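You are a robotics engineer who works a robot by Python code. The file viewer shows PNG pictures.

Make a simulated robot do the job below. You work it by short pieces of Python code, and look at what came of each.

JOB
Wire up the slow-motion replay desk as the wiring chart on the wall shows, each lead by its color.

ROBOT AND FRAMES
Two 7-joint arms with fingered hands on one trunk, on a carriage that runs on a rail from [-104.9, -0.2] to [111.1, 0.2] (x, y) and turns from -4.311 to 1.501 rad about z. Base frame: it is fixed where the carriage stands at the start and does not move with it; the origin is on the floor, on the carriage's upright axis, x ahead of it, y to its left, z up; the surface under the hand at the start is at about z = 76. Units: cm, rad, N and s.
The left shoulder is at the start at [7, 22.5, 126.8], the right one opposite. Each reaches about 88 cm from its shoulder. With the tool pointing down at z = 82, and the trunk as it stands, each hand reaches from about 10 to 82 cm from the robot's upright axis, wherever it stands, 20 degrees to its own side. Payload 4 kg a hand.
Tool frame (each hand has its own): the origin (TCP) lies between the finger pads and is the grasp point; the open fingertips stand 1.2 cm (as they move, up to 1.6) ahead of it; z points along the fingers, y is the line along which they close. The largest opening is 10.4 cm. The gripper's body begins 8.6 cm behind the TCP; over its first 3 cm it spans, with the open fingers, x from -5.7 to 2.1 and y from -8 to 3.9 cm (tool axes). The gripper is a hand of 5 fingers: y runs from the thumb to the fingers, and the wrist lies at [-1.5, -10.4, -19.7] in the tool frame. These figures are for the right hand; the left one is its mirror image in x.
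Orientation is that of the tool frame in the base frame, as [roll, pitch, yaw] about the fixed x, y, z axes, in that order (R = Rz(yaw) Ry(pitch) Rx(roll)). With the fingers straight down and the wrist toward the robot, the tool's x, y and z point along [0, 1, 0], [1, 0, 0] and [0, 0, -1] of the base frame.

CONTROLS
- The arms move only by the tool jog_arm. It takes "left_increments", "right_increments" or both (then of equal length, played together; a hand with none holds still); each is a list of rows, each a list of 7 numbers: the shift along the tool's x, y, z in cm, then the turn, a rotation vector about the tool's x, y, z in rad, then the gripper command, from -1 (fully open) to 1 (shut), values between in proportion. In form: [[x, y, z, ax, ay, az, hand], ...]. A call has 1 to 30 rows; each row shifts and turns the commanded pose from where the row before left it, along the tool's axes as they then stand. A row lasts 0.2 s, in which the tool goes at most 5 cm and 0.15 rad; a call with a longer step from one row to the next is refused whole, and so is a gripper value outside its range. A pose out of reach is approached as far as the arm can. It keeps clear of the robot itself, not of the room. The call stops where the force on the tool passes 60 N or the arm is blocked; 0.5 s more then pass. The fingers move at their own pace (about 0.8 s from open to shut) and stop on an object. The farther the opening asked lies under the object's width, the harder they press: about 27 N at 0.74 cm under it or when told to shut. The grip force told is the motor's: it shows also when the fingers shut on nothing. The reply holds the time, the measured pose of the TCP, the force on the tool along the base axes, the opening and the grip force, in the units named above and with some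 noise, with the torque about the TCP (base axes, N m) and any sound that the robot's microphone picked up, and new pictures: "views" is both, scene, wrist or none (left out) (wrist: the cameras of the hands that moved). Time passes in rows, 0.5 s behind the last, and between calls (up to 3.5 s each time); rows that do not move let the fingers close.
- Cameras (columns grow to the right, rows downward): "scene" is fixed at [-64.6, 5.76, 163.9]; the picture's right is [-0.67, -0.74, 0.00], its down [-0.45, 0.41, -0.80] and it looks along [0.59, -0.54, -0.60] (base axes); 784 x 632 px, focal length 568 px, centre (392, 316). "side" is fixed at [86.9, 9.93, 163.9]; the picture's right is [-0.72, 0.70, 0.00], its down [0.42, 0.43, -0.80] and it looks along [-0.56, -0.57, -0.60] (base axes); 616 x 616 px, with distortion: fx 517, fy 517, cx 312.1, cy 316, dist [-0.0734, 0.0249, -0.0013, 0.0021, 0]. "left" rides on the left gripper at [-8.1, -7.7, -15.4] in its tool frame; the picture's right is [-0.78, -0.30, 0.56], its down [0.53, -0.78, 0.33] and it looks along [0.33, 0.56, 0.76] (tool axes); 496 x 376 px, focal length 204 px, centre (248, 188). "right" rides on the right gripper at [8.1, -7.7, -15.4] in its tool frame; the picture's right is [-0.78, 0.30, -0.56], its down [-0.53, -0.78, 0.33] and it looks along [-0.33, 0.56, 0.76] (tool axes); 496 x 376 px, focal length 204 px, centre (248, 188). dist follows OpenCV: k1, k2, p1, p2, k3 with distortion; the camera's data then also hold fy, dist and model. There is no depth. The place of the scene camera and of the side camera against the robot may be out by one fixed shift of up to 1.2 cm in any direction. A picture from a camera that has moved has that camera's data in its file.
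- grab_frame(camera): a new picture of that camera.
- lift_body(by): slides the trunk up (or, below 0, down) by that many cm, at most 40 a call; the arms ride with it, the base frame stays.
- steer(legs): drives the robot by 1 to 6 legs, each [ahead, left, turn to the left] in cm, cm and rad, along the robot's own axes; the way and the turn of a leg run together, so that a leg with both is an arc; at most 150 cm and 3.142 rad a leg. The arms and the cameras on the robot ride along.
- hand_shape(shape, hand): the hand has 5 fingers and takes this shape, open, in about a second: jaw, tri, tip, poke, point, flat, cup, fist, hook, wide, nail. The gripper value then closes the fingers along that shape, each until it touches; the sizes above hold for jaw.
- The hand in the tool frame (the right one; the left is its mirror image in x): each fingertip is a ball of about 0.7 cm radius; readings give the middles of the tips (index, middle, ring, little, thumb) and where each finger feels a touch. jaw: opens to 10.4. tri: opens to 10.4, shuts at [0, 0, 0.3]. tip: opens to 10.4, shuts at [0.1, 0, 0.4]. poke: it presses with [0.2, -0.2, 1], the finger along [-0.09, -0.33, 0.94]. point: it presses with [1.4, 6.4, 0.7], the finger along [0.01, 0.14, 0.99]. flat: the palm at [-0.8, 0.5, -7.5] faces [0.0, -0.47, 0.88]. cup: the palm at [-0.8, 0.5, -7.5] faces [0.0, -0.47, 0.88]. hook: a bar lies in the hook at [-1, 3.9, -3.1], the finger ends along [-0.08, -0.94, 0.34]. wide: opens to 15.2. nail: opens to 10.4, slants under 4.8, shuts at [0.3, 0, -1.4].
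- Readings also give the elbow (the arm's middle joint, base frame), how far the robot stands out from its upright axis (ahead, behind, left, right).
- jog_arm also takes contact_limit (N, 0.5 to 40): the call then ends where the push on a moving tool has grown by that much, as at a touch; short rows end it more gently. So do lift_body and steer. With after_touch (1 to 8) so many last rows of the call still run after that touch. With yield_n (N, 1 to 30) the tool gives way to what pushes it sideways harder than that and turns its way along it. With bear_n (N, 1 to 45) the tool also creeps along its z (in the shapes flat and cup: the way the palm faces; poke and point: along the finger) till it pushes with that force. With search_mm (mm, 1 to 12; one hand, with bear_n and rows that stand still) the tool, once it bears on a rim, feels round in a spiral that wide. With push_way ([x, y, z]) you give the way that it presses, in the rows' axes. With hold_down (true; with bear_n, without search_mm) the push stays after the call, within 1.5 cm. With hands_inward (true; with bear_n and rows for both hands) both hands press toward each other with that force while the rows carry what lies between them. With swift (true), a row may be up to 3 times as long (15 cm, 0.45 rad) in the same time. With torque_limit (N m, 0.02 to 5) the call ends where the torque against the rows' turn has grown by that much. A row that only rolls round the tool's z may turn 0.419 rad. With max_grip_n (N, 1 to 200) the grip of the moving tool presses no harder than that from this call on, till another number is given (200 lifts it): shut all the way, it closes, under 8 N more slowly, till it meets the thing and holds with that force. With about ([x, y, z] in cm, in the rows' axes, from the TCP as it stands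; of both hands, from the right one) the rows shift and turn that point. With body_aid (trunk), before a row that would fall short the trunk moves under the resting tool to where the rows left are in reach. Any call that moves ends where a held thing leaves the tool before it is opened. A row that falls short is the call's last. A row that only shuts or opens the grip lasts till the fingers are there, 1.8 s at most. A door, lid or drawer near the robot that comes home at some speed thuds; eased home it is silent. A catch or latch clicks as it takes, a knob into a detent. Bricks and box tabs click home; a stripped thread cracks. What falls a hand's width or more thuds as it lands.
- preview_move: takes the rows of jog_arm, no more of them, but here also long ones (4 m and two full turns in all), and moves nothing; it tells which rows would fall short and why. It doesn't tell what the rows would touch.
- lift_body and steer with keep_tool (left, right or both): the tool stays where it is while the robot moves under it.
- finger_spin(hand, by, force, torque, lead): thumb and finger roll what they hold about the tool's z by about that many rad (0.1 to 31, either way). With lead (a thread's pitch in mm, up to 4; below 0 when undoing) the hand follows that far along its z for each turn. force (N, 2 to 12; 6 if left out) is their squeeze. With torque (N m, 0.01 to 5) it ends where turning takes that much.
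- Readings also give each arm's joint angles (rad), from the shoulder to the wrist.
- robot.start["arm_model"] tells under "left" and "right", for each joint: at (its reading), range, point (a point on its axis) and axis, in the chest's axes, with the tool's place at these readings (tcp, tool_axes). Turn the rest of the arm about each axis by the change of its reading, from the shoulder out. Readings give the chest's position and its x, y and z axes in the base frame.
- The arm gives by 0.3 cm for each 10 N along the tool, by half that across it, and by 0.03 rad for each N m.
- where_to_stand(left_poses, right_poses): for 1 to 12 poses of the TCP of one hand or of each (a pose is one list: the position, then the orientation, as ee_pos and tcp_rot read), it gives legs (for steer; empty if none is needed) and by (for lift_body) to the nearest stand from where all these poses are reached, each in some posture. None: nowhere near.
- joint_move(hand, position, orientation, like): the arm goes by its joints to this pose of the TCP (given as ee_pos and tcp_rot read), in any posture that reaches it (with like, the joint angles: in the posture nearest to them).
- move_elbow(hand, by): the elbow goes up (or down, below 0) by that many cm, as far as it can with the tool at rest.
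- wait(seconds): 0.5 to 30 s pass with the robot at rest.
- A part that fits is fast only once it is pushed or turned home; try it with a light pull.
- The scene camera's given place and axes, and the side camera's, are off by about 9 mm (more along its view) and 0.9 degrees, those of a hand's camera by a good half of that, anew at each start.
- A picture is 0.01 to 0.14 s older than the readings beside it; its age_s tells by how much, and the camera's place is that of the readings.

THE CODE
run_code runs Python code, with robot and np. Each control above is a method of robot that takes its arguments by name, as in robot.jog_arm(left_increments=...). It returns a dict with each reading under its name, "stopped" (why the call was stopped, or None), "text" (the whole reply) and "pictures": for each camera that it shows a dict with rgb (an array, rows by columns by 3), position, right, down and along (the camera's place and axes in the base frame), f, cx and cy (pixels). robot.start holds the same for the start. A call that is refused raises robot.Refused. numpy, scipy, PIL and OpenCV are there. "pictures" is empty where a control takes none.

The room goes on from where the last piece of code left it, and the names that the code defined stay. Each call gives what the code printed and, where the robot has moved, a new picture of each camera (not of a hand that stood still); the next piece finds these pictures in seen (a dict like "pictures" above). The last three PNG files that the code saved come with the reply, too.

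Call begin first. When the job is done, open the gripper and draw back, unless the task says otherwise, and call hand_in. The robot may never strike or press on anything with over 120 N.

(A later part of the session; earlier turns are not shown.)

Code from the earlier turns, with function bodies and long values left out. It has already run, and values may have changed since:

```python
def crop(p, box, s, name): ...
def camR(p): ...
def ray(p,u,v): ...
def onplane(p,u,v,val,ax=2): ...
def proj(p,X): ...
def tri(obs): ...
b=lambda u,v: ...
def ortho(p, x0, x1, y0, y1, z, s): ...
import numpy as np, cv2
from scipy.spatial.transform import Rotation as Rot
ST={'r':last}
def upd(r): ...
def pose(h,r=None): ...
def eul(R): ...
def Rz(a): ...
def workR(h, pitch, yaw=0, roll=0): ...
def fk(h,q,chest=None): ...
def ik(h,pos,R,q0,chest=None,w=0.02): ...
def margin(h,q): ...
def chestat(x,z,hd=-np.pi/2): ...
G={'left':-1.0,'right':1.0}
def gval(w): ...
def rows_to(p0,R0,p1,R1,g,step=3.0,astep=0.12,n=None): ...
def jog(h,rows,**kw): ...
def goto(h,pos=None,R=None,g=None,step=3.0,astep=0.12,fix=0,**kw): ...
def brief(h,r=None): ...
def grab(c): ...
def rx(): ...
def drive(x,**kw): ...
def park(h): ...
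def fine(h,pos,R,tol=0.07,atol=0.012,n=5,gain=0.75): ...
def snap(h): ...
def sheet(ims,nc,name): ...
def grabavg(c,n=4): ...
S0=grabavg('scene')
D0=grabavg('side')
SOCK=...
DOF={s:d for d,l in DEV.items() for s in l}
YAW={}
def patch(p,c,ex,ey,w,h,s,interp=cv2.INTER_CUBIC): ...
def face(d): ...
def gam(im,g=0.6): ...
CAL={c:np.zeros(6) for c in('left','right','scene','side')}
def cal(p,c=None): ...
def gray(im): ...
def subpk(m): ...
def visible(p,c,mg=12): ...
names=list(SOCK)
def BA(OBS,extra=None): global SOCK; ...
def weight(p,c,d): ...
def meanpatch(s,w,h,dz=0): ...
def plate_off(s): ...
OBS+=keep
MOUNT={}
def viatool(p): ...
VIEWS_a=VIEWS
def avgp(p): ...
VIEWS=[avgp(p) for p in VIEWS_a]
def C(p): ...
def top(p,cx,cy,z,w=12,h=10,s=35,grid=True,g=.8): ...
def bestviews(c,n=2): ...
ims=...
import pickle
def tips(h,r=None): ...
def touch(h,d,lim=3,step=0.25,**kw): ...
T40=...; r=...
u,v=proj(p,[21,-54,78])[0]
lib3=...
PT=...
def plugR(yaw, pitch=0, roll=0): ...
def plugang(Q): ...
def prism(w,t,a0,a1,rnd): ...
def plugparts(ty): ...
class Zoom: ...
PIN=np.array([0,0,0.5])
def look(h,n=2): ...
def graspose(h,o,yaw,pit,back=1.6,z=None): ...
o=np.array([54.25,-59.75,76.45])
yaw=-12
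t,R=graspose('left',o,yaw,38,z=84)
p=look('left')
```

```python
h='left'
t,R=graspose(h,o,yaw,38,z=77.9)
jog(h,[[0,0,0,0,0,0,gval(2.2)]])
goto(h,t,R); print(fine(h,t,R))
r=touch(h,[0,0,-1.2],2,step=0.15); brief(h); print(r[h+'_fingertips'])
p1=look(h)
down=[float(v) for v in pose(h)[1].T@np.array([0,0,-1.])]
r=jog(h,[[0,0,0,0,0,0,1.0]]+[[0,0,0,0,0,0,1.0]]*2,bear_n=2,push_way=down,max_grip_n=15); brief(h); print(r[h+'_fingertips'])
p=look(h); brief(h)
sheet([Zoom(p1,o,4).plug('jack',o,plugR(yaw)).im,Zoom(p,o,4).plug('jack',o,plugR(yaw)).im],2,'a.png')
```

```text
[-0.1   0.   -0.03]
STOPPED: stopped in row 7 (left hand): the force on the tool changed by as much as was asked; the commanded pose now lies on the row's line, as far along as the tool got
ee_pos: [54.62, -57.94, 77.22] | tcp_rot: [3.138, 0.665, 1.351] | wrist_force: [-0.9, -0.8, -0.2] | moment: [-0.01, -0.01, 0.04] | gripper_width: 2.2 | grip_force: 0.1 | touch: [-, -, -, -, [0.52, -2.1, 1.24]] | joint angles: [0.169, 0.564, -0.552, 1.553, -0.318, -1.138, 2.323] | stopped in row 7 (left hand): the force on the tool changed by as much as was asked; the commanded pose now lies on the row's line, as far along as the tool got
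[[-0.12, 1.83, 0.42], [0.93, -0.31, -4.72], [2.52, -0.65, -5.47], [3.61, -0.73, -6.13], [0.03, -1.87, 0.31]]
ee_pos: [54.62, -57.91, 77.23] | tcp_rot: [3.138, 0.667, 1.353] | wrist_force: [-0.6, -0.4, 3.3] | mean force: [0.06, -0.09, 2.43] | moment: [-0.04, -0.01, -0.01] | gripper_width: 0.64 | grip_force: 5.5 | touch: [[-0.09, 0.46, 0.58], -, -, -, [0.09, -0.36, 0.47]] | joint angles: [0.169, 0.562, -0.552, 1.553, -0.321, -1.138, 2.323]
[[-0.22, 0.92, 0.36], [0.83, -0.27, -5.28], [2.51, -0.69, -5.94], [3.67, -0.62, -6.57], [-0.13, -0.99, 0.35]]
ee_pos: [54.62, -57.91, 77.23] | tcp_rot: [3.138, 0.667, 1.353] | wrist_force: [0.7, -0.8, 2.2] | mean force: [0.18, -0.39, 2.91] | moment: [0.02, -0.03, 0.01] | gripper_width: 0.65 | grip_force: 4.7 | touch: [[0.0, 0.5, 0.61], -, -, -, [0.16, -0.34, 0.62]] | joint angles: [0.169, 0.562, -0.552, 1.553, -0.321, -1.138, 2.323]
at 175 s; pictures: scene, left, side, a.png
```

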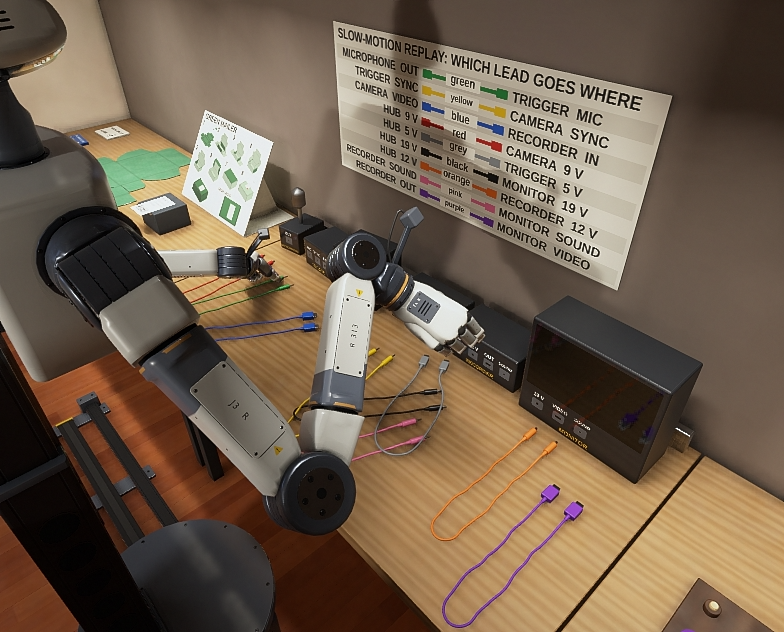

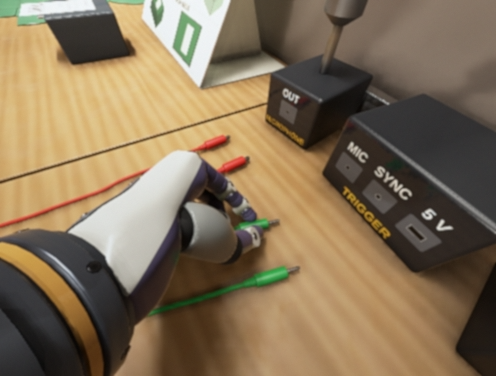

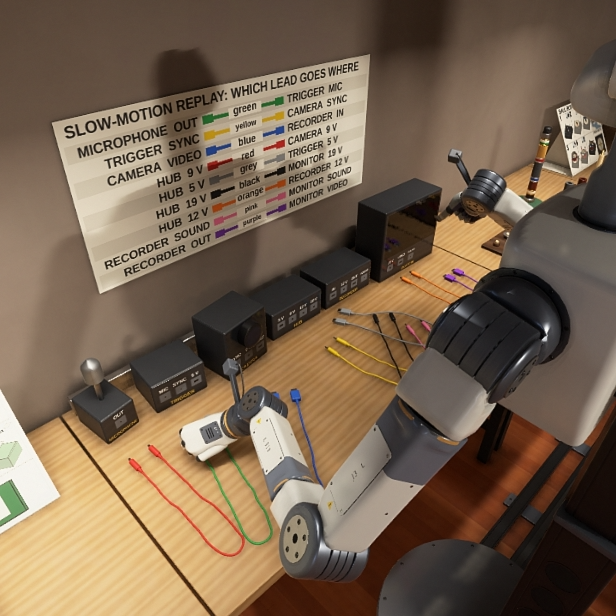

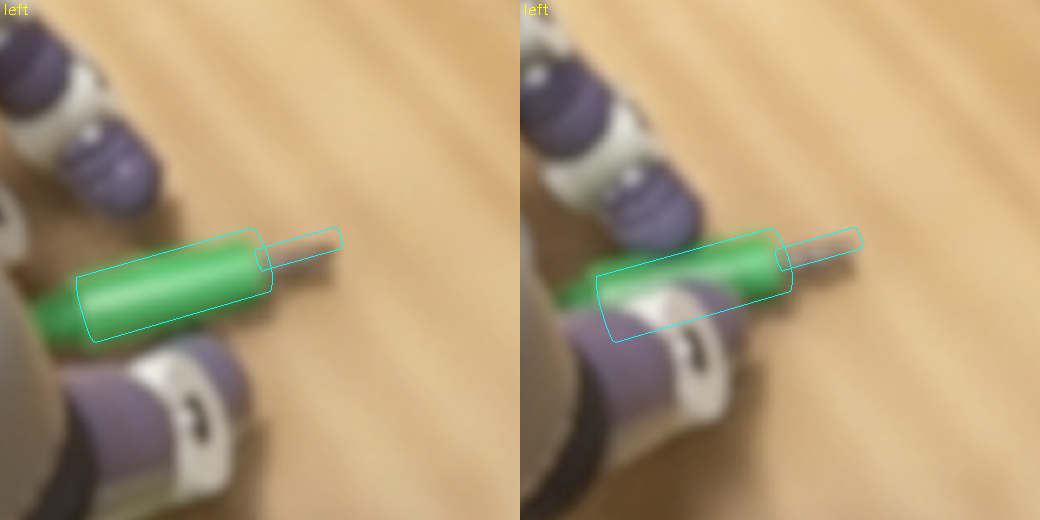

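```python
t0,R0=pose(h); oh=R0.T@(o-t0); Qh=R0.T@plugR(yaw)
goto(h,t0+[0,0,0.9],R0,step=0.3); brief(h); print(ST['r'][h+'_fingertips'])
p1=look(h); t1,R1=pose(h); brief(h)
sd=cal(grabavg('side'))
sheet([Zoom(p1,t1+R1@oh,4).plug('jack',t1+R1@oh,R1@Qh).im,Zoom(sd,t1+R1@oh,5).plug('jack',t1+R1@oh,R1@Qh).im],2,'a.png')
```

```text
STOPPED: stopped in row 4 (left hand): the held thing left the tool; the commanded pose is now the measured one
ee_pos: [54.62, -57.68, 78.2] | tcp_rot: [3.138, 0.665, 1.353] | wrist_force: [-0.8, -0.2, 0.8] | moment: [-0.02, -0.02, 0.0] | gripper_width: 0.0 | grip_force: 7.3 | joint angles: [0.166, 0.571, -0.543, 1.581, -0.309, -1.157, 2.309] | stopped in row 4 (left hand): the held thing left the tool; the commanded pose is now the measured one
[[-0.2, 0.42, 0.45], [0.97, -0.39, -4.68], [2.48, -0.69, -5.55], [3.64, -0.77, -6.26], [-0.04, -0.62, 0.3]]
ee_pos: [54.6, -57.68, 78.2] | tcp_rot: [3.138, 0.665, 1.351] | wrist_force: [-0.4, -0.7, -0.2] | mean force: [-0.05, -0.17, -0.03] | moment: [0.02, -0.03, 0.02] | gripper_width: 0.0 | grip_force: 14.8 | joint angles: [0.166, 0.571, -0.543, 1.581, -0.309, -1.157, 2.309]
at 177 s; pictures: scene, left, side, a.png
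```

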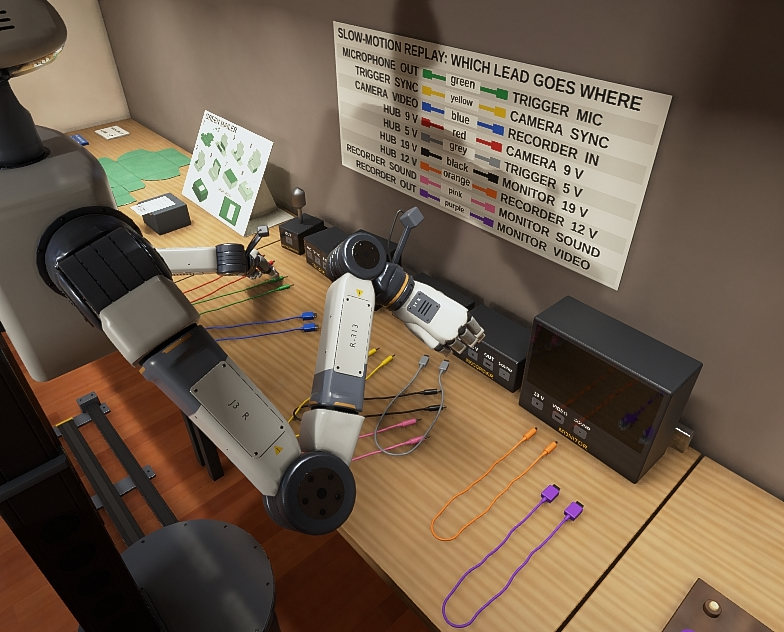

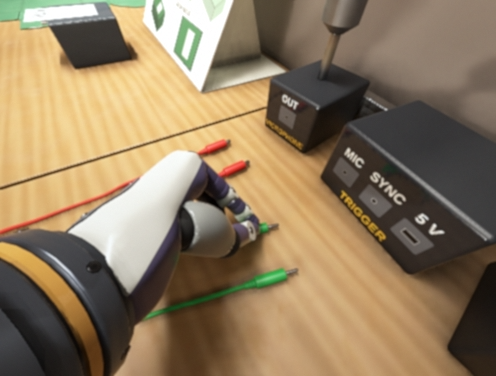

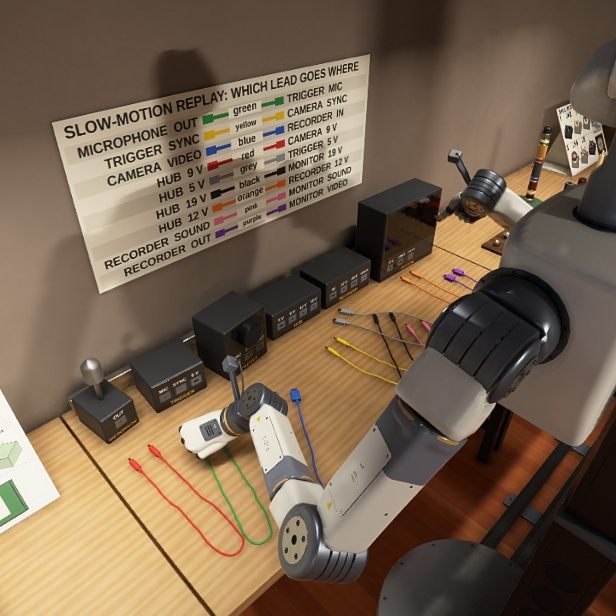

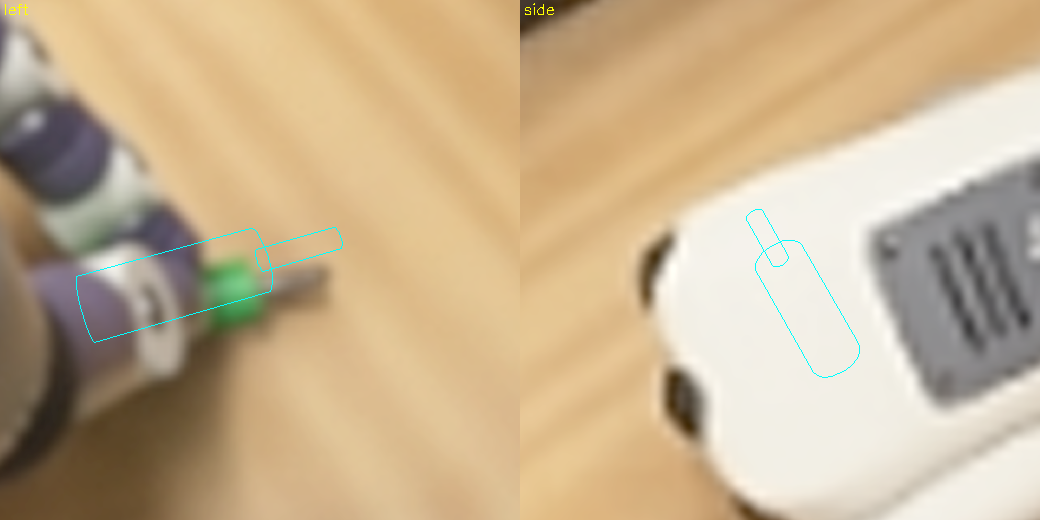

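```python
goto(h,pose(h)[0]+[0,0,6],None)
r=upd(robot.hand_shape(shape='nail',hand=h)); G[h]=-1
jog(h,[[0,0,0,0,0,0,gval(2.2)]]); print(ST['r'][h+'_fingertips'],ST['r'][h+'_gripper_width'])
ft=np.array(ST['r'][h+'_fingertips']); mid=(ft[0]+ft[4])/2; print(mid)
R=workR(h,25,yaw); c=o-plugR(yaw)[:,1]*1.6; c[2]=78.0; t=c-R@mid
goto(h,t+[0,0,2],R); goto(h,t,R); print(fine(h,t,R))
p0=look(h)
r=touch(h,[0,0,-1.8],2,step=0.15); brief(h); print(r[h+'_fingertips'], tips(h)[[0,4]])
p1=look(h)
sheet([Zoom(p0,o,5).plug('jack',o,plugR(yaw)).im,Zoom(p1,o,5).plug('jack',o,plugR(yaw)).im],2,'a.png')
```

```text
[[-0.31, 1.63, -1.35], [0.91, -0.48, -4.76], [2.5, -0.69, -5.61], [3.56, -0.88, -6.22], [-0.26, -1.8, -1.56]] 2.07
[-0.29 -0.09 -1.46]
[ 0.03 -0.04 -0.  ]
STOPPED: stopped in row 10 (left hand): the force on the tool changed by as much as was asked; the commanded pose now lies on the row's line, as far along as the tool got
ee_pos: [54.61, -58.9, 75.46] | tcp_rot: [3.141, 0.437, 1.363] | wrist_force: [-0.1, -0.5, 0.4] | moment: [-0.05, -0.04, 0.04] | gripper_width: 2.23 | grip_force: 0.0 | touch: [-, -, -, -, [0.24, -2.1, -0.84]] | joint angles: [0.307, 0.504, -0.586, 1.419, -0.173, -1.278, 2.11] | stopped in row 10 (left hand): the force on the tool changed by as much as was asked; the commanded pose now lies on the row's line, as far along as the tool got
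[[-0.34, 1.79, -1.43], [0.89, -0.38, -4.69], [2.5, -0.69, -5.61], [3.64, -0.92, -6.14], [-0.2, -1.91, -1.54]] [[ 56.42 -58.98  76.9 ]
 [ 52.84 -58.05  76.94]]
at 186 s; pictures: scene, left, side, a.png
```

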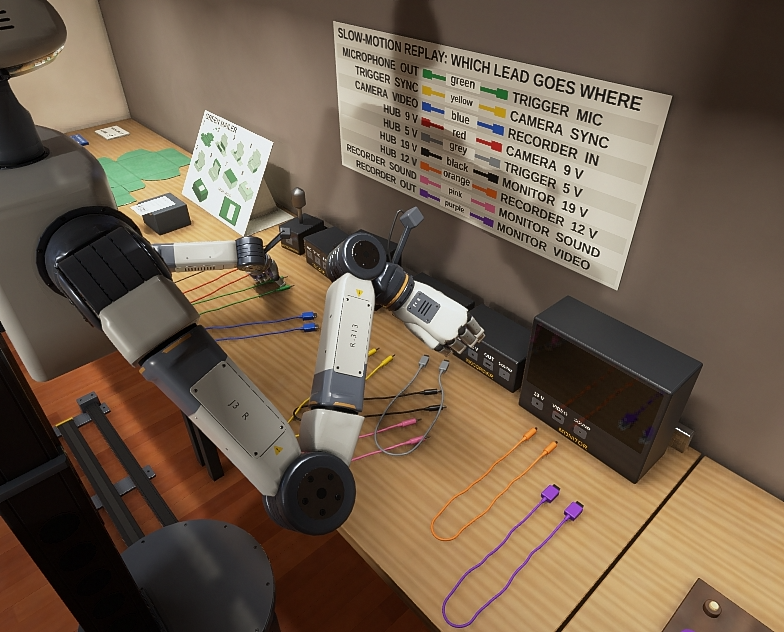

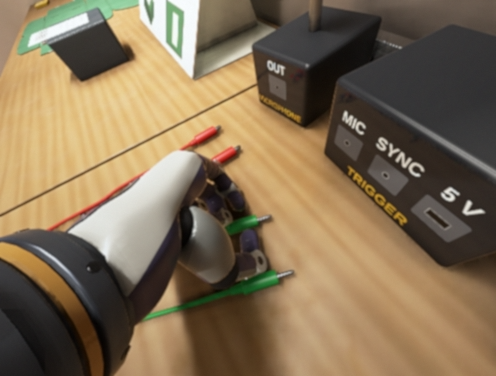

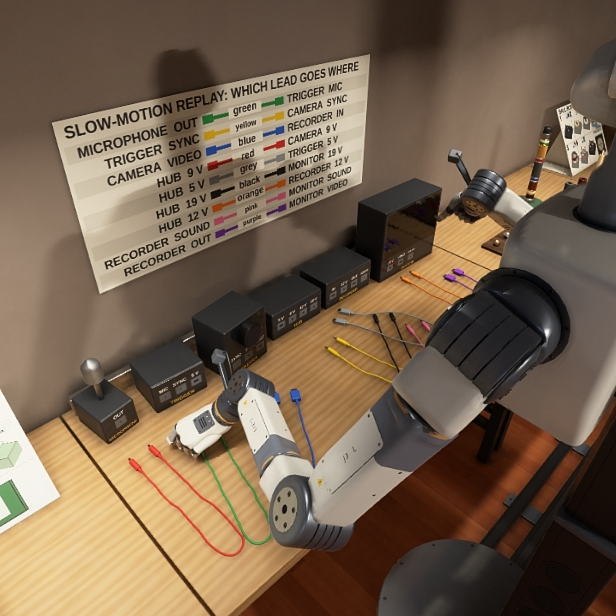

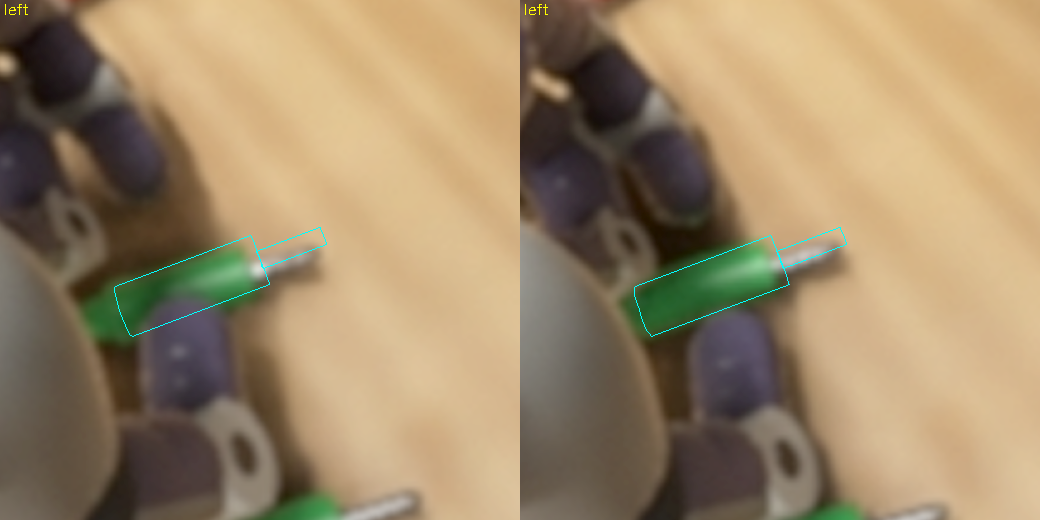

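```python
down=[float(v) for v in pose(h)[1].T@np.array([0,0,-1.])]
r=jog(h,[[0,0,0,0,0,0,G[h]]]*2,bear_n=3,push_way=down); brief(h)
r=jog(h,[[0,0,0,0,0,0,1.0]]*3,bear_n=3,push_way=down,max_grip_n=5); brief(h); print(r[h+'_fingertips'])
p0=look(h); brief(h)
t0,R0=pose(h); oh=R0.T@(o-t0); Qh=R0.T@plugR(yaw)
goto(h,t0+[0,0,1.6],R0,step=0.8); brief(h); print(ST['r'][h+'_fingertips'])
p1=look(h); t1,R1=pose(h); brief(h)
sheet([Zoom(p0,o,4).plug('jack',o,plugR(yaw)).im,Zoom(p1,t1+R1@oh,4).plug('jack',t1+R1@oh,R1@Qh).im],2,'a.png')
```

```text
ee_pos: [54.63, -58.89, 75.47] | tcp_rot: [3.141, 0.437, 1.363] | wrist_force: [0.2, 0.3, 1.7] | mean force: [-0.09, 0.08, 1.44] | moment: [0.0, 0.03, 0.02] | gripper_width: 2.24 | grip_force: 0.2 | touch: [-, -, -, -, [0.13, -2.15, -0.68]] | joint angles: [0.307, 0.506, -0.586, 1.419, -0.173, -1.276, 2.112]
ee_pos: [54.73, -58.86, 75.35] | tcp_rot: [3.139, 0.439, 1.362] | wrist_force: [1.3, 0.1, 3.7] | mean force: [0.49, 0.13, 2.7] | moment: [0.02, 0.01, -0.02] | gripper_width: 0.53 | grip_force: 5.0 | touch: [[-0.23, 0.53, -1.23], -, -, -, [-0.19, -0.77, -1.27]] | joint angles: [0.307, 0.504, -0.585, 1.414, -0.176, -1.272, 2.112]
[[-0.4, 0.82, -1.37], [0.77, -0.38, -5.46], [2.48, -0.72, -6.16], [3.57, -0.82, -6.82], [-0.3, -1.23, -1.54]]
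ee_pos: [54.72, -58.86, 75.35] | tcp_rot: [3.139, 0.439, 1.362] | wrist_force: [-0.1, -0.2, 5.4] | mean force: [0.38, 0.18, 4.33] | moment: [0.03, -0.02, -0.04] | gripper_width: 0.53 | grip_force: 5.1 | touch: [[-0.15, 0.58, -1.2], -, -, -, [-0.23, -0.86, -1.29]] | joint angles: [0.307, 0.504, -0.585, 1.414, -0.176, -1.272, 2.112]
ee_pos: [54.72, -58.83, 76.68] | tcp_rot: [3.141, 0.437, 1.363] | wrist_force: [-0.7, 0.1, 0.4] | moment: [-0.02, 0.01, -0.01] | gripper_width: 0.49 | grip_force: 3.1 | touch: [[-0.29, 0.19, -1.23], -, -, -, [-0.18, -0.76, -1.31]] | joint angles: [0.305, 0.518, -0.571, 1.463, -0.161, -1.309, 2.091]
[[-0.45, 0.84, -1.23], [0.87, -0.42, -5.52], [2.48, -0.51, -6.17], [3.71, -0.68, -6.74], [-0.3, -1.23, -1.54]]
ee_pos: [54.73, -58.82, 76.66] | tcp_rot: [3.141, 0.437, 1.363] | wrist_force: [0.0, -0.2, 0.5] | mean force: [0.18, -0.29, 0.23] | moment: [0.01, 0.0, -0.02] | gripper_width: 0.49 | grip_force: 2.7 | touch: [[-0.36, 0.35, -1.16], -, -, -, [-0.2, -0.75, -1.32]] | joint angles: [0.305, 0.518, -0.571, 1.461, -0.161, -1.309, 2.091]
at 191 s; pictures: scene, left, side, a.png
```

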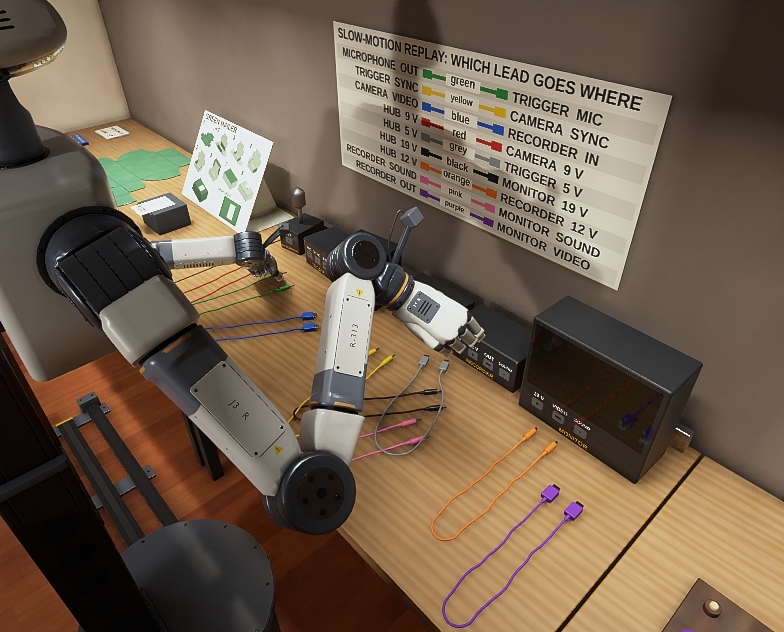

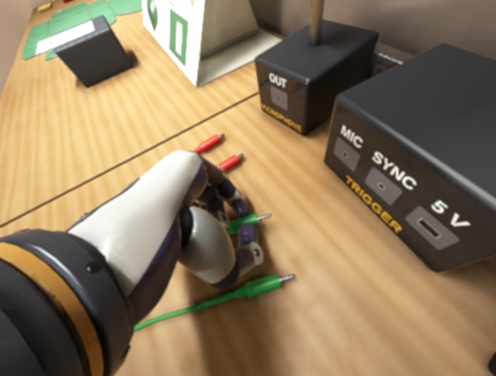

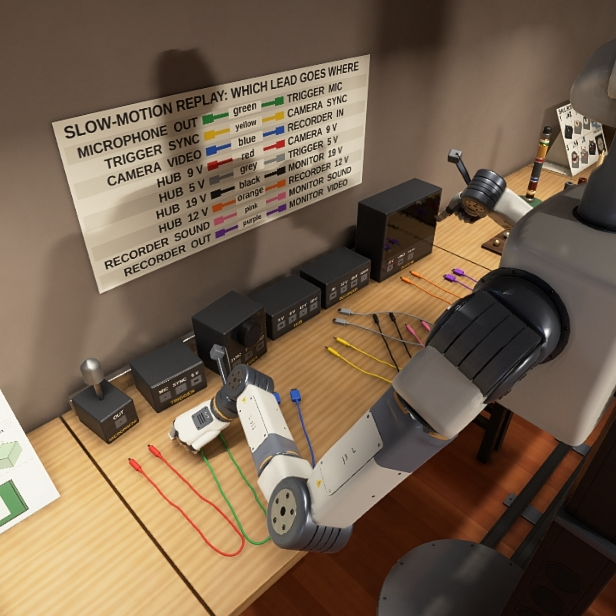

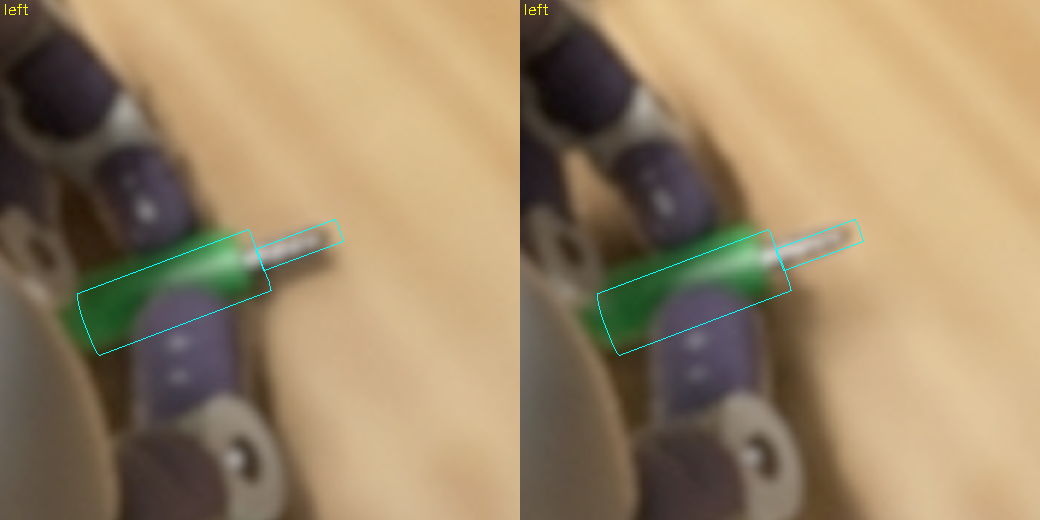

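```python
ims=[]
for F in (8,12,18):
    r=jog(h,[[0,0,0,0,0,0,1.0]]*3,max_grip_n=F); brief(h); print(r[h+'_fingertips'][0],r[h+'_fingertips'][4])
    p1=look(h); t1,R1=pose(h); print(ST['r'][h+'_grip_force'])
    ims.append(Zoom(p1,t1+R1@oh,3.5,450).plug('jack',t1+R1@oh,R1@Qh).im)
    if r['stopped']: break
sheet(ims,3,'a.png')
```

```text
ee_pos: [54.73, -58.83, 76.66] | tcp_rot: [3.141, 0.437, 1.363] | wrist_force: [-0.4, -0.1, 0.6] | mean force: [0.43, 0.16, -0.06] | moment: [-0.02, 0.0, 0.02] | gripper_width: 0.49 | grip_force: 3.4 | touch: [[-0.37, 0.31, -1.15], -, -, -, [-0.24, -0.68, -1.24]] | joint angles: [0.305, 0.518, -0.571, 1.461, -0.161, -1.309, 2.091]
[-0.45, 0.84, -1.23] [-0.3, -1.23, -1.54]
3.7
ee_pos: [54.73, -58.82, 76.66] | tcp_rot: [3.141, 0.437, 1.363] | wrist_force: [-0.2, -1.1, 0.7] | mean force: [0.05, 0.14, 0.08] | moment: [0.02, 0.0, -0.04] | gripper_width: 0.49 | grip_force: 5.3 | touch: [[-0.28, 0.29, -1.16], -, -, -, [-0.32, -0.65, -1.35]] | joint angles: [0.305, 0.518, -0.571, 1.461, -0.161, -1.309, 2.091]
[-0.4, 0.83, -1.37] [-0.3, -1.23, -1.54]
4.7
ee_pos: [54.73, -58.82, 76.66] | tcp_rot: [3.141, 0.437, 1.363] | wrist_force: [-0.9, -0.6, -1.0] | mean force: [-0.36, 0.14, -0.5] | moment: [-0.02, 0.01, -0.02] | gripper_width: 0.36 | grip_force: 7.6 | touch: [[-0.39, 0.27, -1.03], -, -, -, [-0.52, -0.75, -1.12]] | joint angles: [0.305, 0.518, -0.571, 1.461, -0.161, -1.309, 2.091]
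[-0.45, 0.67, -1.28] [-0.3, -1.23, -1.54]
8.4
at 195 s; pictures: scene, side, a.png
```

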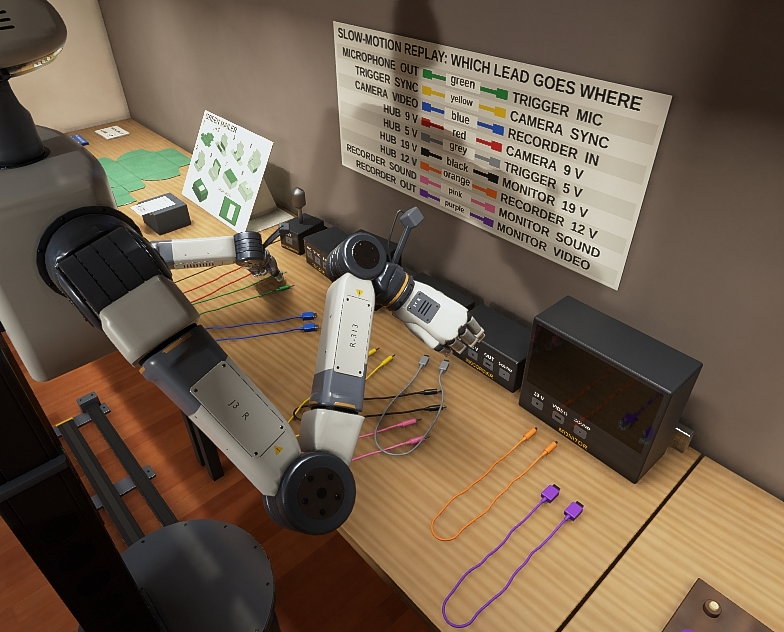

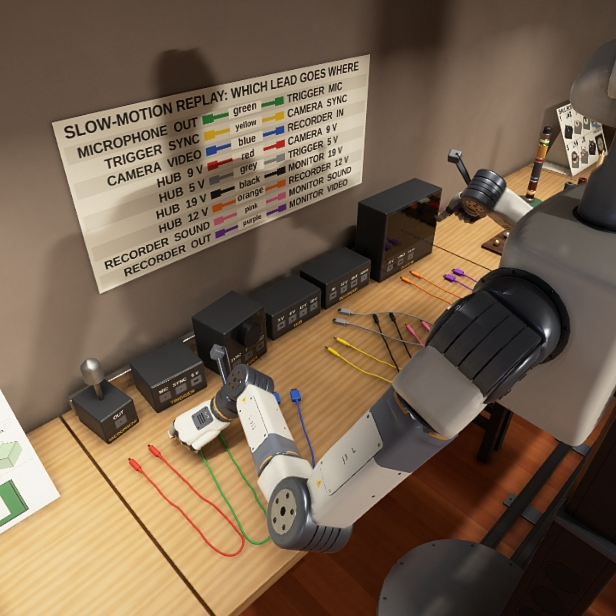

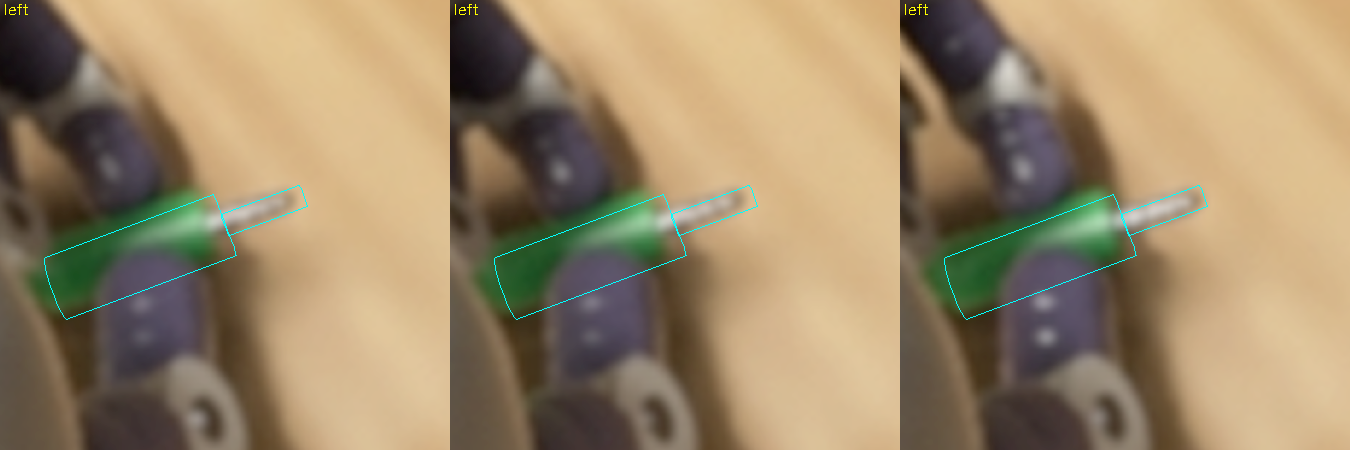

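```python
lib4=r'''
def sockQ(n): return plugR(YAW[DOF[n]])
def toolfor(n,oh,Qh,ty,gap,off=(0,0),Q=None):
    # tool pose so that the pin's tip is gap before the socket's face; off=(toward +x, up)
    Qs=sockQ(n); Q=Qs if Q is None else Q
    tip=SOCK[n]-Qs[:,1]*gap+Qs[:,0]*off[0]+Qs[:,2]*off[1]; o=tip-Q[:,1]*PT[ty]['pl']
    R=Q@Qh.T; return o-R@oh,R
def plugnow(h,oh,Qh):
    t,R=pose(h); return t+R@oh,R@Qh
def rel(n,h,oh,Qh,ty):
    o,Q=plugnow(h,oh,Qh); tip=o+Q[:,1]*PT[ty]['pl']; return sockQ(n).T@(tip-SOCK[n])
def force(h):
    r=ST['r']; return np.array(r.get(h+'_mean force',r[h+'_wrist_force']))
'''
exec(lib4)
ty='jack'; n='tmic'
oh=oh-Qh[:,1]*0.1
t,R=toolfor(n,oh,Qh,ty,3.0); goto(h,[pose(h)[0][0],pose(h)[0][1],t[2]],None,step=0.8); goto(h,t,R,step=1.0)
t,R=toolfor(n,oh,Qh,ty,0.8); goto(h,t,R,step=0.6); print(fine(h,t,R))
p=look(h); brief(h); oo,Q=plugnow(h,oh,Qh); print(rel(n,h,oh,Qh,ty))
sc_=cal(grabavg('scene')); sd=cal(grabavg('side'))
sheet([Zoom(p,oo,4).plug(ty,oo,Q).sock(n).im,Zoom(sc_,oo,5).plug(ty,oo,Q).sock(n).im,Zoom(sd,oo,5).plug(ty,oo,Q).sock(n).im],3,'a.png')
```

```text
[-0.04 -0.05 -0.02]
ee_pos: [54.72, -66.18, 78.66] | tcp_rot: [3.139, 0.44, 1.515] | wrist_force: [-0.4, 1.0, -0.1] | mean force: [0.42, 0.41, 0.41] | moment: [-0.05, -0.02, 0.0] | gripper_width: 0.37 | grip_force: 8.6 | touch: [[-0.48, 0.27, -1.11], -, -, -, [-0.51, -0.66, -1.09]] | joint angles: [0.545, 0.358, -0.564, 1.143, -0.199, -1.346, 2.114]
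[-0.05 -0.74 -0.02]
at 201 s; pictures: scene, left, side, a.png
```

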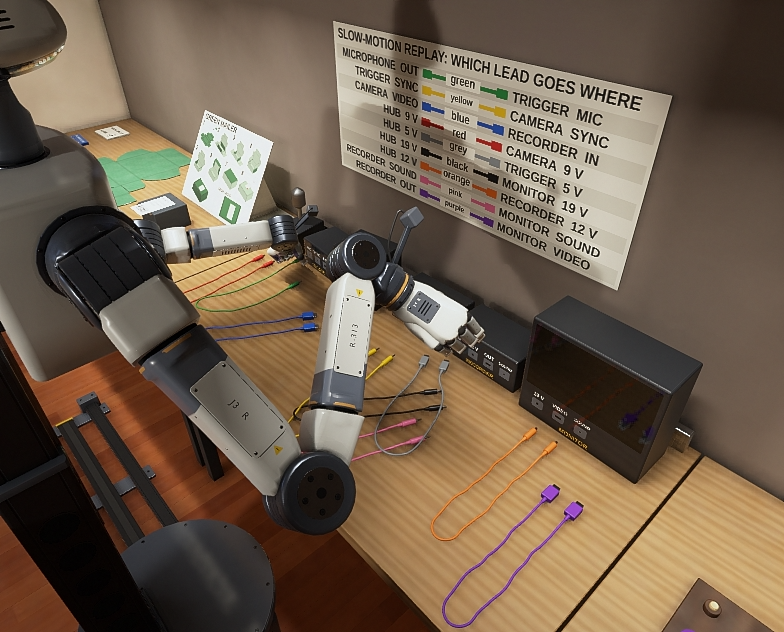

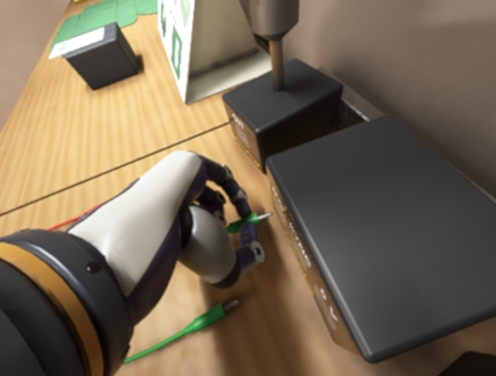

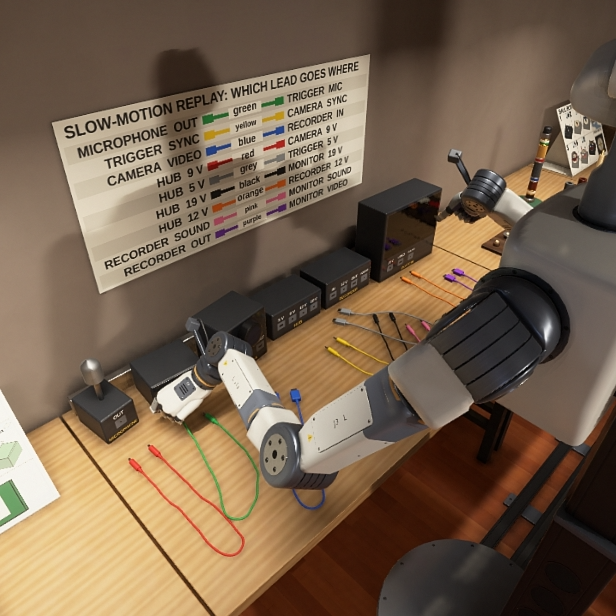

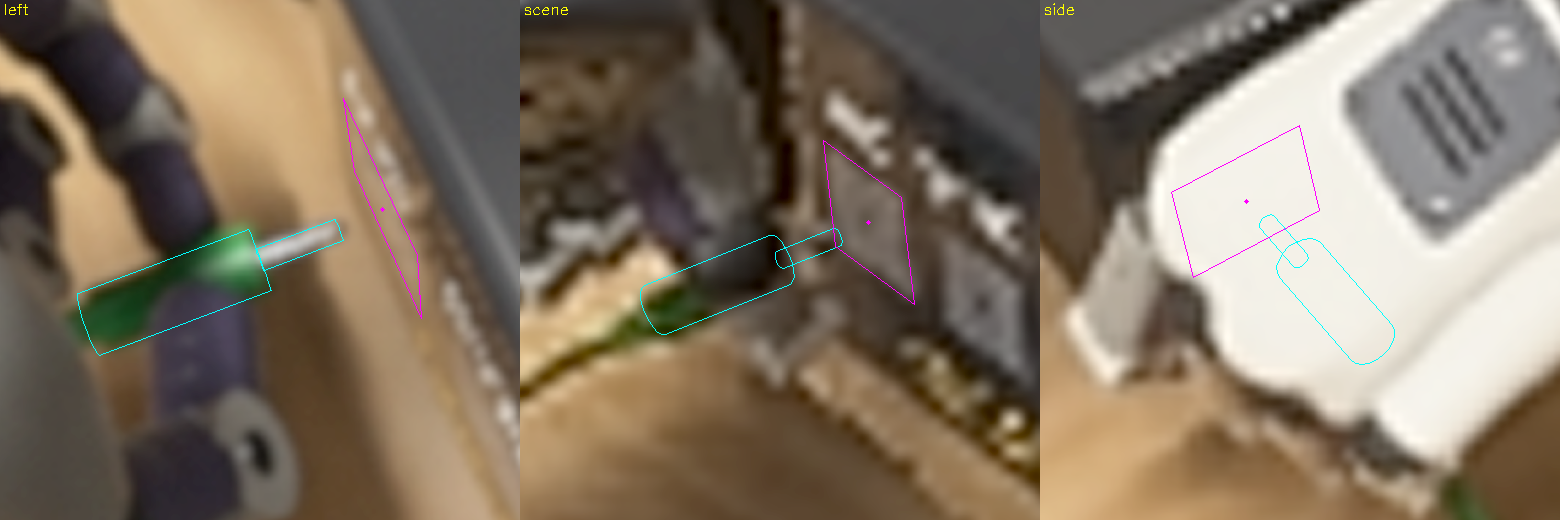

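```python
Qs=sockQ(n)
def show(h,n,oh,Qh,ty,others=('scene',),half=4,name='a.png'):
    p=look(h); oo,Q=plugnow(h,oh,Qh); ims=[Zoom(p,oo,half).plug(ty,oo,Q).sock(n).im]
    Z=[Zoom(p,oo,half)]
    for c in others:
        q=cal(grabavg(c,3)) if c in('scene','side') else look(c)
        Z.append(Zoom(q,oo,half+1)); ims.append(Zoom(q,oo,half+1).plug(ty,oo,Q).sock(n).im)
    sheet(ims,len(ims),name); return Z
r=touch(h,Qs[:,1]*1.7,3,step=0.15); brief(h); print(rel(n,h,oh,Qh,ty))
Z=show(h,n,oh,Qh,ty); print(force(h),rel(n,h,oh,Qh,ty))
```

```text
STOPPED: stopped in row 10 (left hand): the force on the tool changed by as much as was asked; the commanded pose now lies on the row's line, as far along as the tool got
ee_pos: [54.63, -67.25, 78.68] | tcp_rot: [3.14, 0.442, 1.514] | wrist_force: [-1.7, -0.1, -0.4] | moment: [0.01, 0.0, -0.04] | gripper_width: 0.37 | grip_force: 14.8 | touch: [[-0.26, 0.33, -1.17], -, -, -, [-0.53, -0.71, -1.11]] | joint angles: [0.576, 0.34, -0.564, 1.087, -0.202, -1.323, 2.107] | stopped in row 10 (left hand): the force on the tool changed by as much as was asked; the commanded pose now lies on the row's line, as far along as the tool got
[-0.09  0.33  0.01]
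[-1.95 -0.18  0.19] [-0.07  0.32 -0.01]
at 204 s; pictures: scene, left, side, a.png
```

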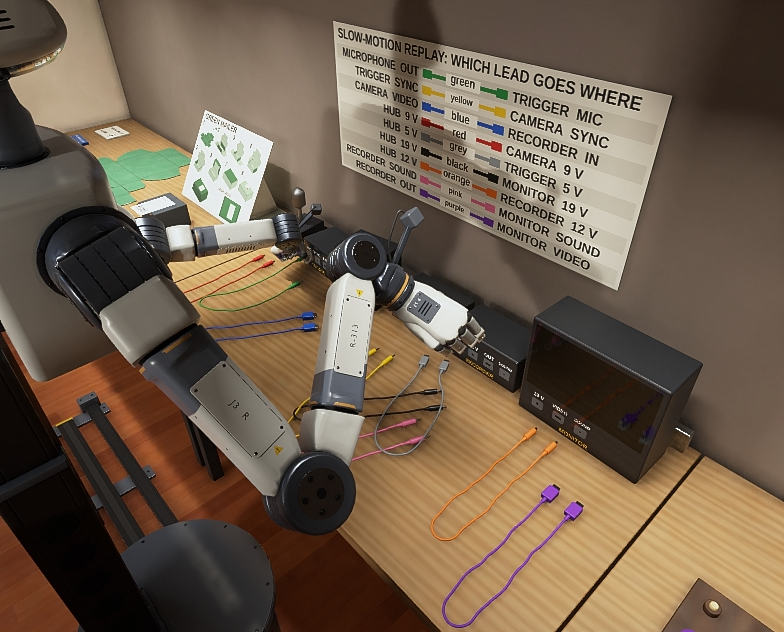

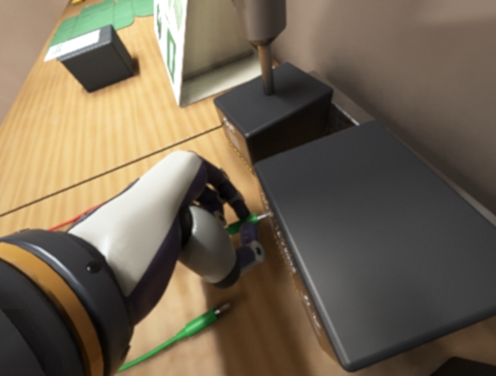

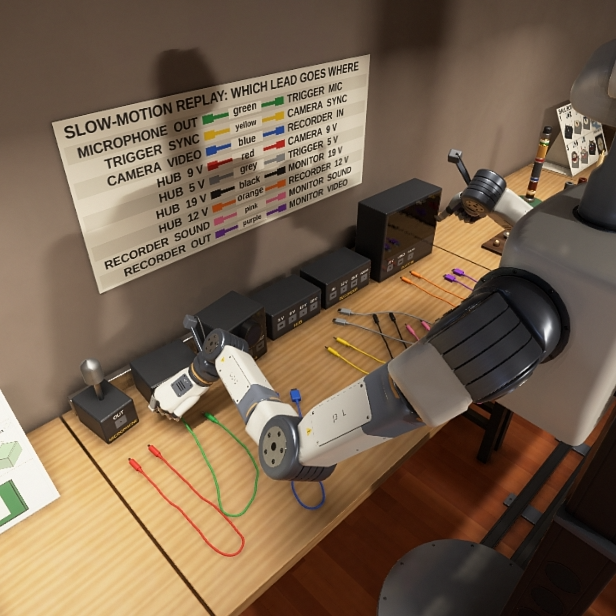

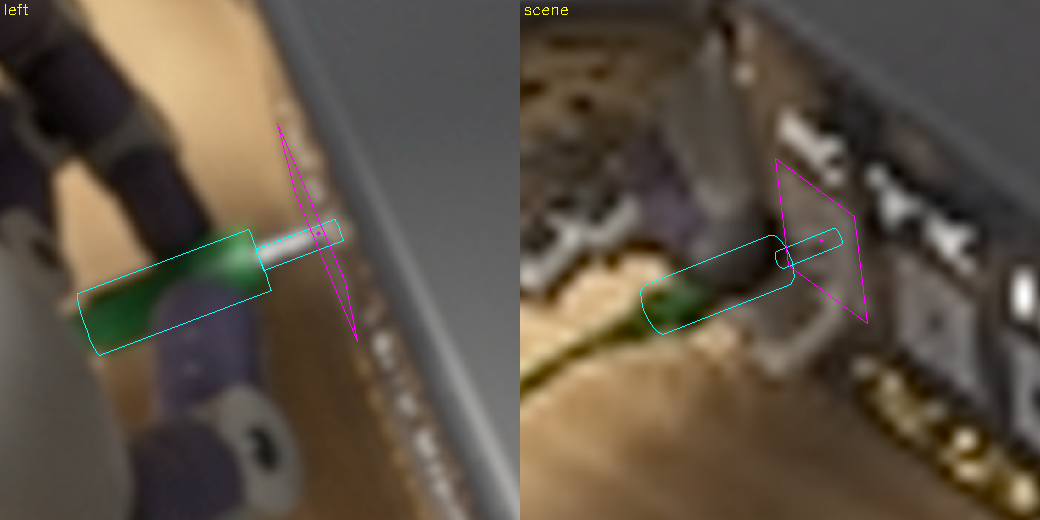

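```python
lib5=r'''
def sounds(r):
    return [l for l in r['text'].split('\n') if any(w in l for w in('sound','click','thud','heard','crack'))]
def stepw(h,d,still=2,**kw):
    p,R=pose(h); return jog(h,[[float(v) for v in np.r_[R.T@np.array(d),0,0,0,G[h]]]]+[[0,0,0,0,0,0,G[h]]]*still,**kw)
def push(h,n,oh,Qh,ty,fmax=8,dmax=0.35,st=0.15,nmax=16,k=0.025):
    Qs=sockQ(n); F=Qs.T@force(h); snd=[]
    for i in range(nmax):
        lat=np.array([F[0],0,F[2]]); lat=np.where(abs(lat)>0.7,lat,0); d=np.clip(lat*k,-.08,.08); d[1]=st
        r=stepw(h,Qs@d,3); F=Qs.T@force(h); e=rel(n,h,oh,Qh,ty); s=sounds(r); snd+=s
        print(' rel',e,'F',F,'w',r[h+'_gripper_width'],r[h+'_grip_force'],s if s else '')
        if r['stopped'] or -F[1]>fmax or e[1]>PT[ty]['pl']+dmax or s: break
    return snd
'''
exec(lib5)
push(h,n,oh,Qh,ty)
Z=show(h,n,oh,Qh,ty); print(ST['r']['text'][:600])
```

```text
rel [-0.05  0.33 -0.05] F [-2.27 -1.67  0.15] w 0.29 18.3 
 rel [-0.15  0.36 -0.03] F [-1.67 -3.93  0.03] w 0.29 17.7 
 rel [-0.09  0.5  -0.1 ] F [-1.45 -5.97  0.23] w 0.31 18.4 
 rel [-0.08  0.39  0.02] F [-1.33 -7.06  0.14] w 0.31 18.6 
 rel [-0.11  0.52  0.05] F [ 0.02 -7.87  0.14] w 0.31 18.3 
 rel [-0.03  0.83 -0.01] F [-0.03 -7.9   0.14] w 0.28 18.1 
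 rel [-0.1   0.96 -0.14] F [ 0.81 -9.68  0.41] w 0.28 17.7 
clock: 210.5
left_ee_pos: [54.57, -67.88, 78.54]
left_tcp_rot: [3.136, 0.438, 1.52]
left_wrist_force: [2.0, 9.8, 0.8]
left_mean force: [1.72, 9.24, 0.44]
left_moment: [-0.11, 0.05, -0.01]
left_gripper_width: 0.28
left_grip_force: 18.3
left_shape: nail
left_fingertips: [[-0.36, 0.68, -1.29], [0.8, -0.18, -5.84], [2.51, -0.4, -6.5], [3.68, -0.54, -6.94], [-0.32, -1.11, -1.57]]
left_touch: [[-0.44, 0.29, -1.17], -, -, -, [-0.4, -0.76, -1.16]]
left_joint angles: [0.602, 0.321, -0.565, 1.037, -0.211, -1.309, 2.108]
left_elbow: [52.75, -27.25, 100.89]
right_ee_pos: [-19.55, -50.17, 106.11]
right_tcp
at 211 s; pictures: scene, left, side, a.png
```

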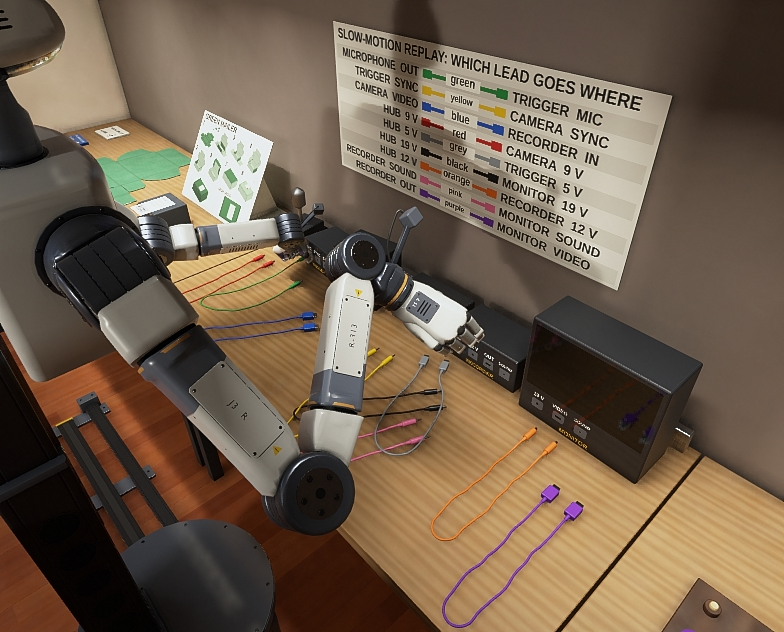

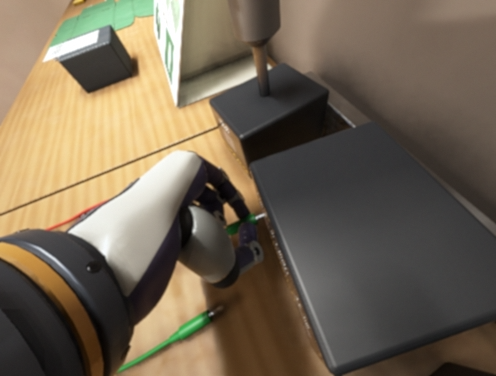

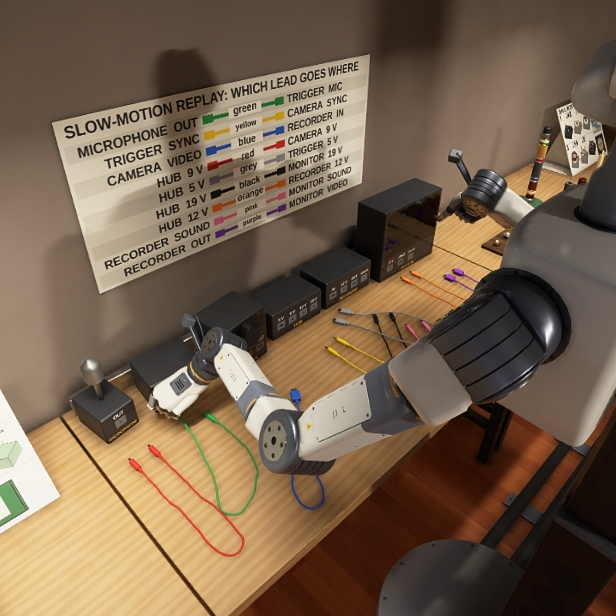

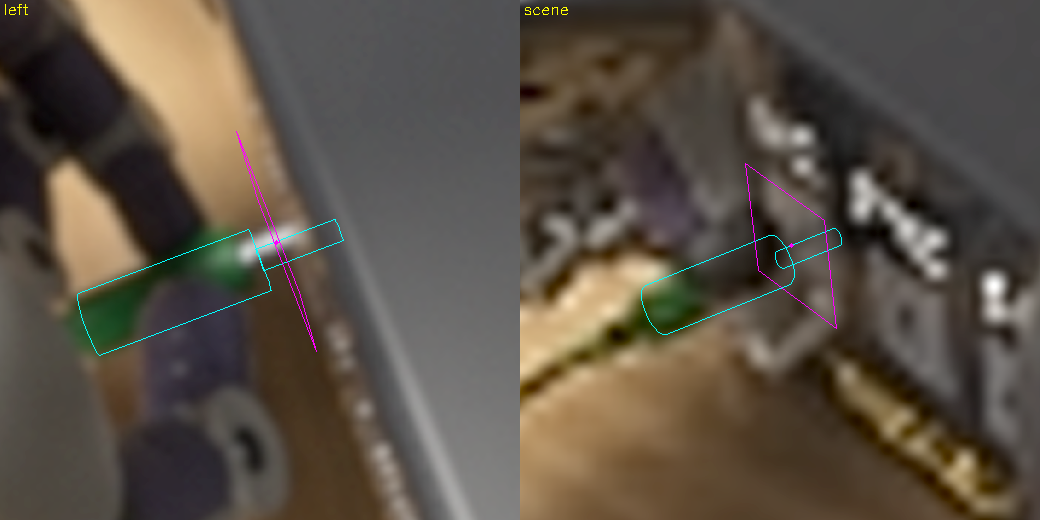

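```python
S1=grabavg('scene',5); D1=grabavg('side',5)
ims=[]
for q in (S0,S1): ims.append(Zoom(cal(q),SOCK['tsync']+[0,-3,1],11,600).im)
for q in (D0,D1): ims.append(Zoom(cal(q),SOCK['tsync']+[0,-7,1],13,600).im)
sheet(ims,2,'a.png')
```

```text
at 211 s; pictures: a.png
```

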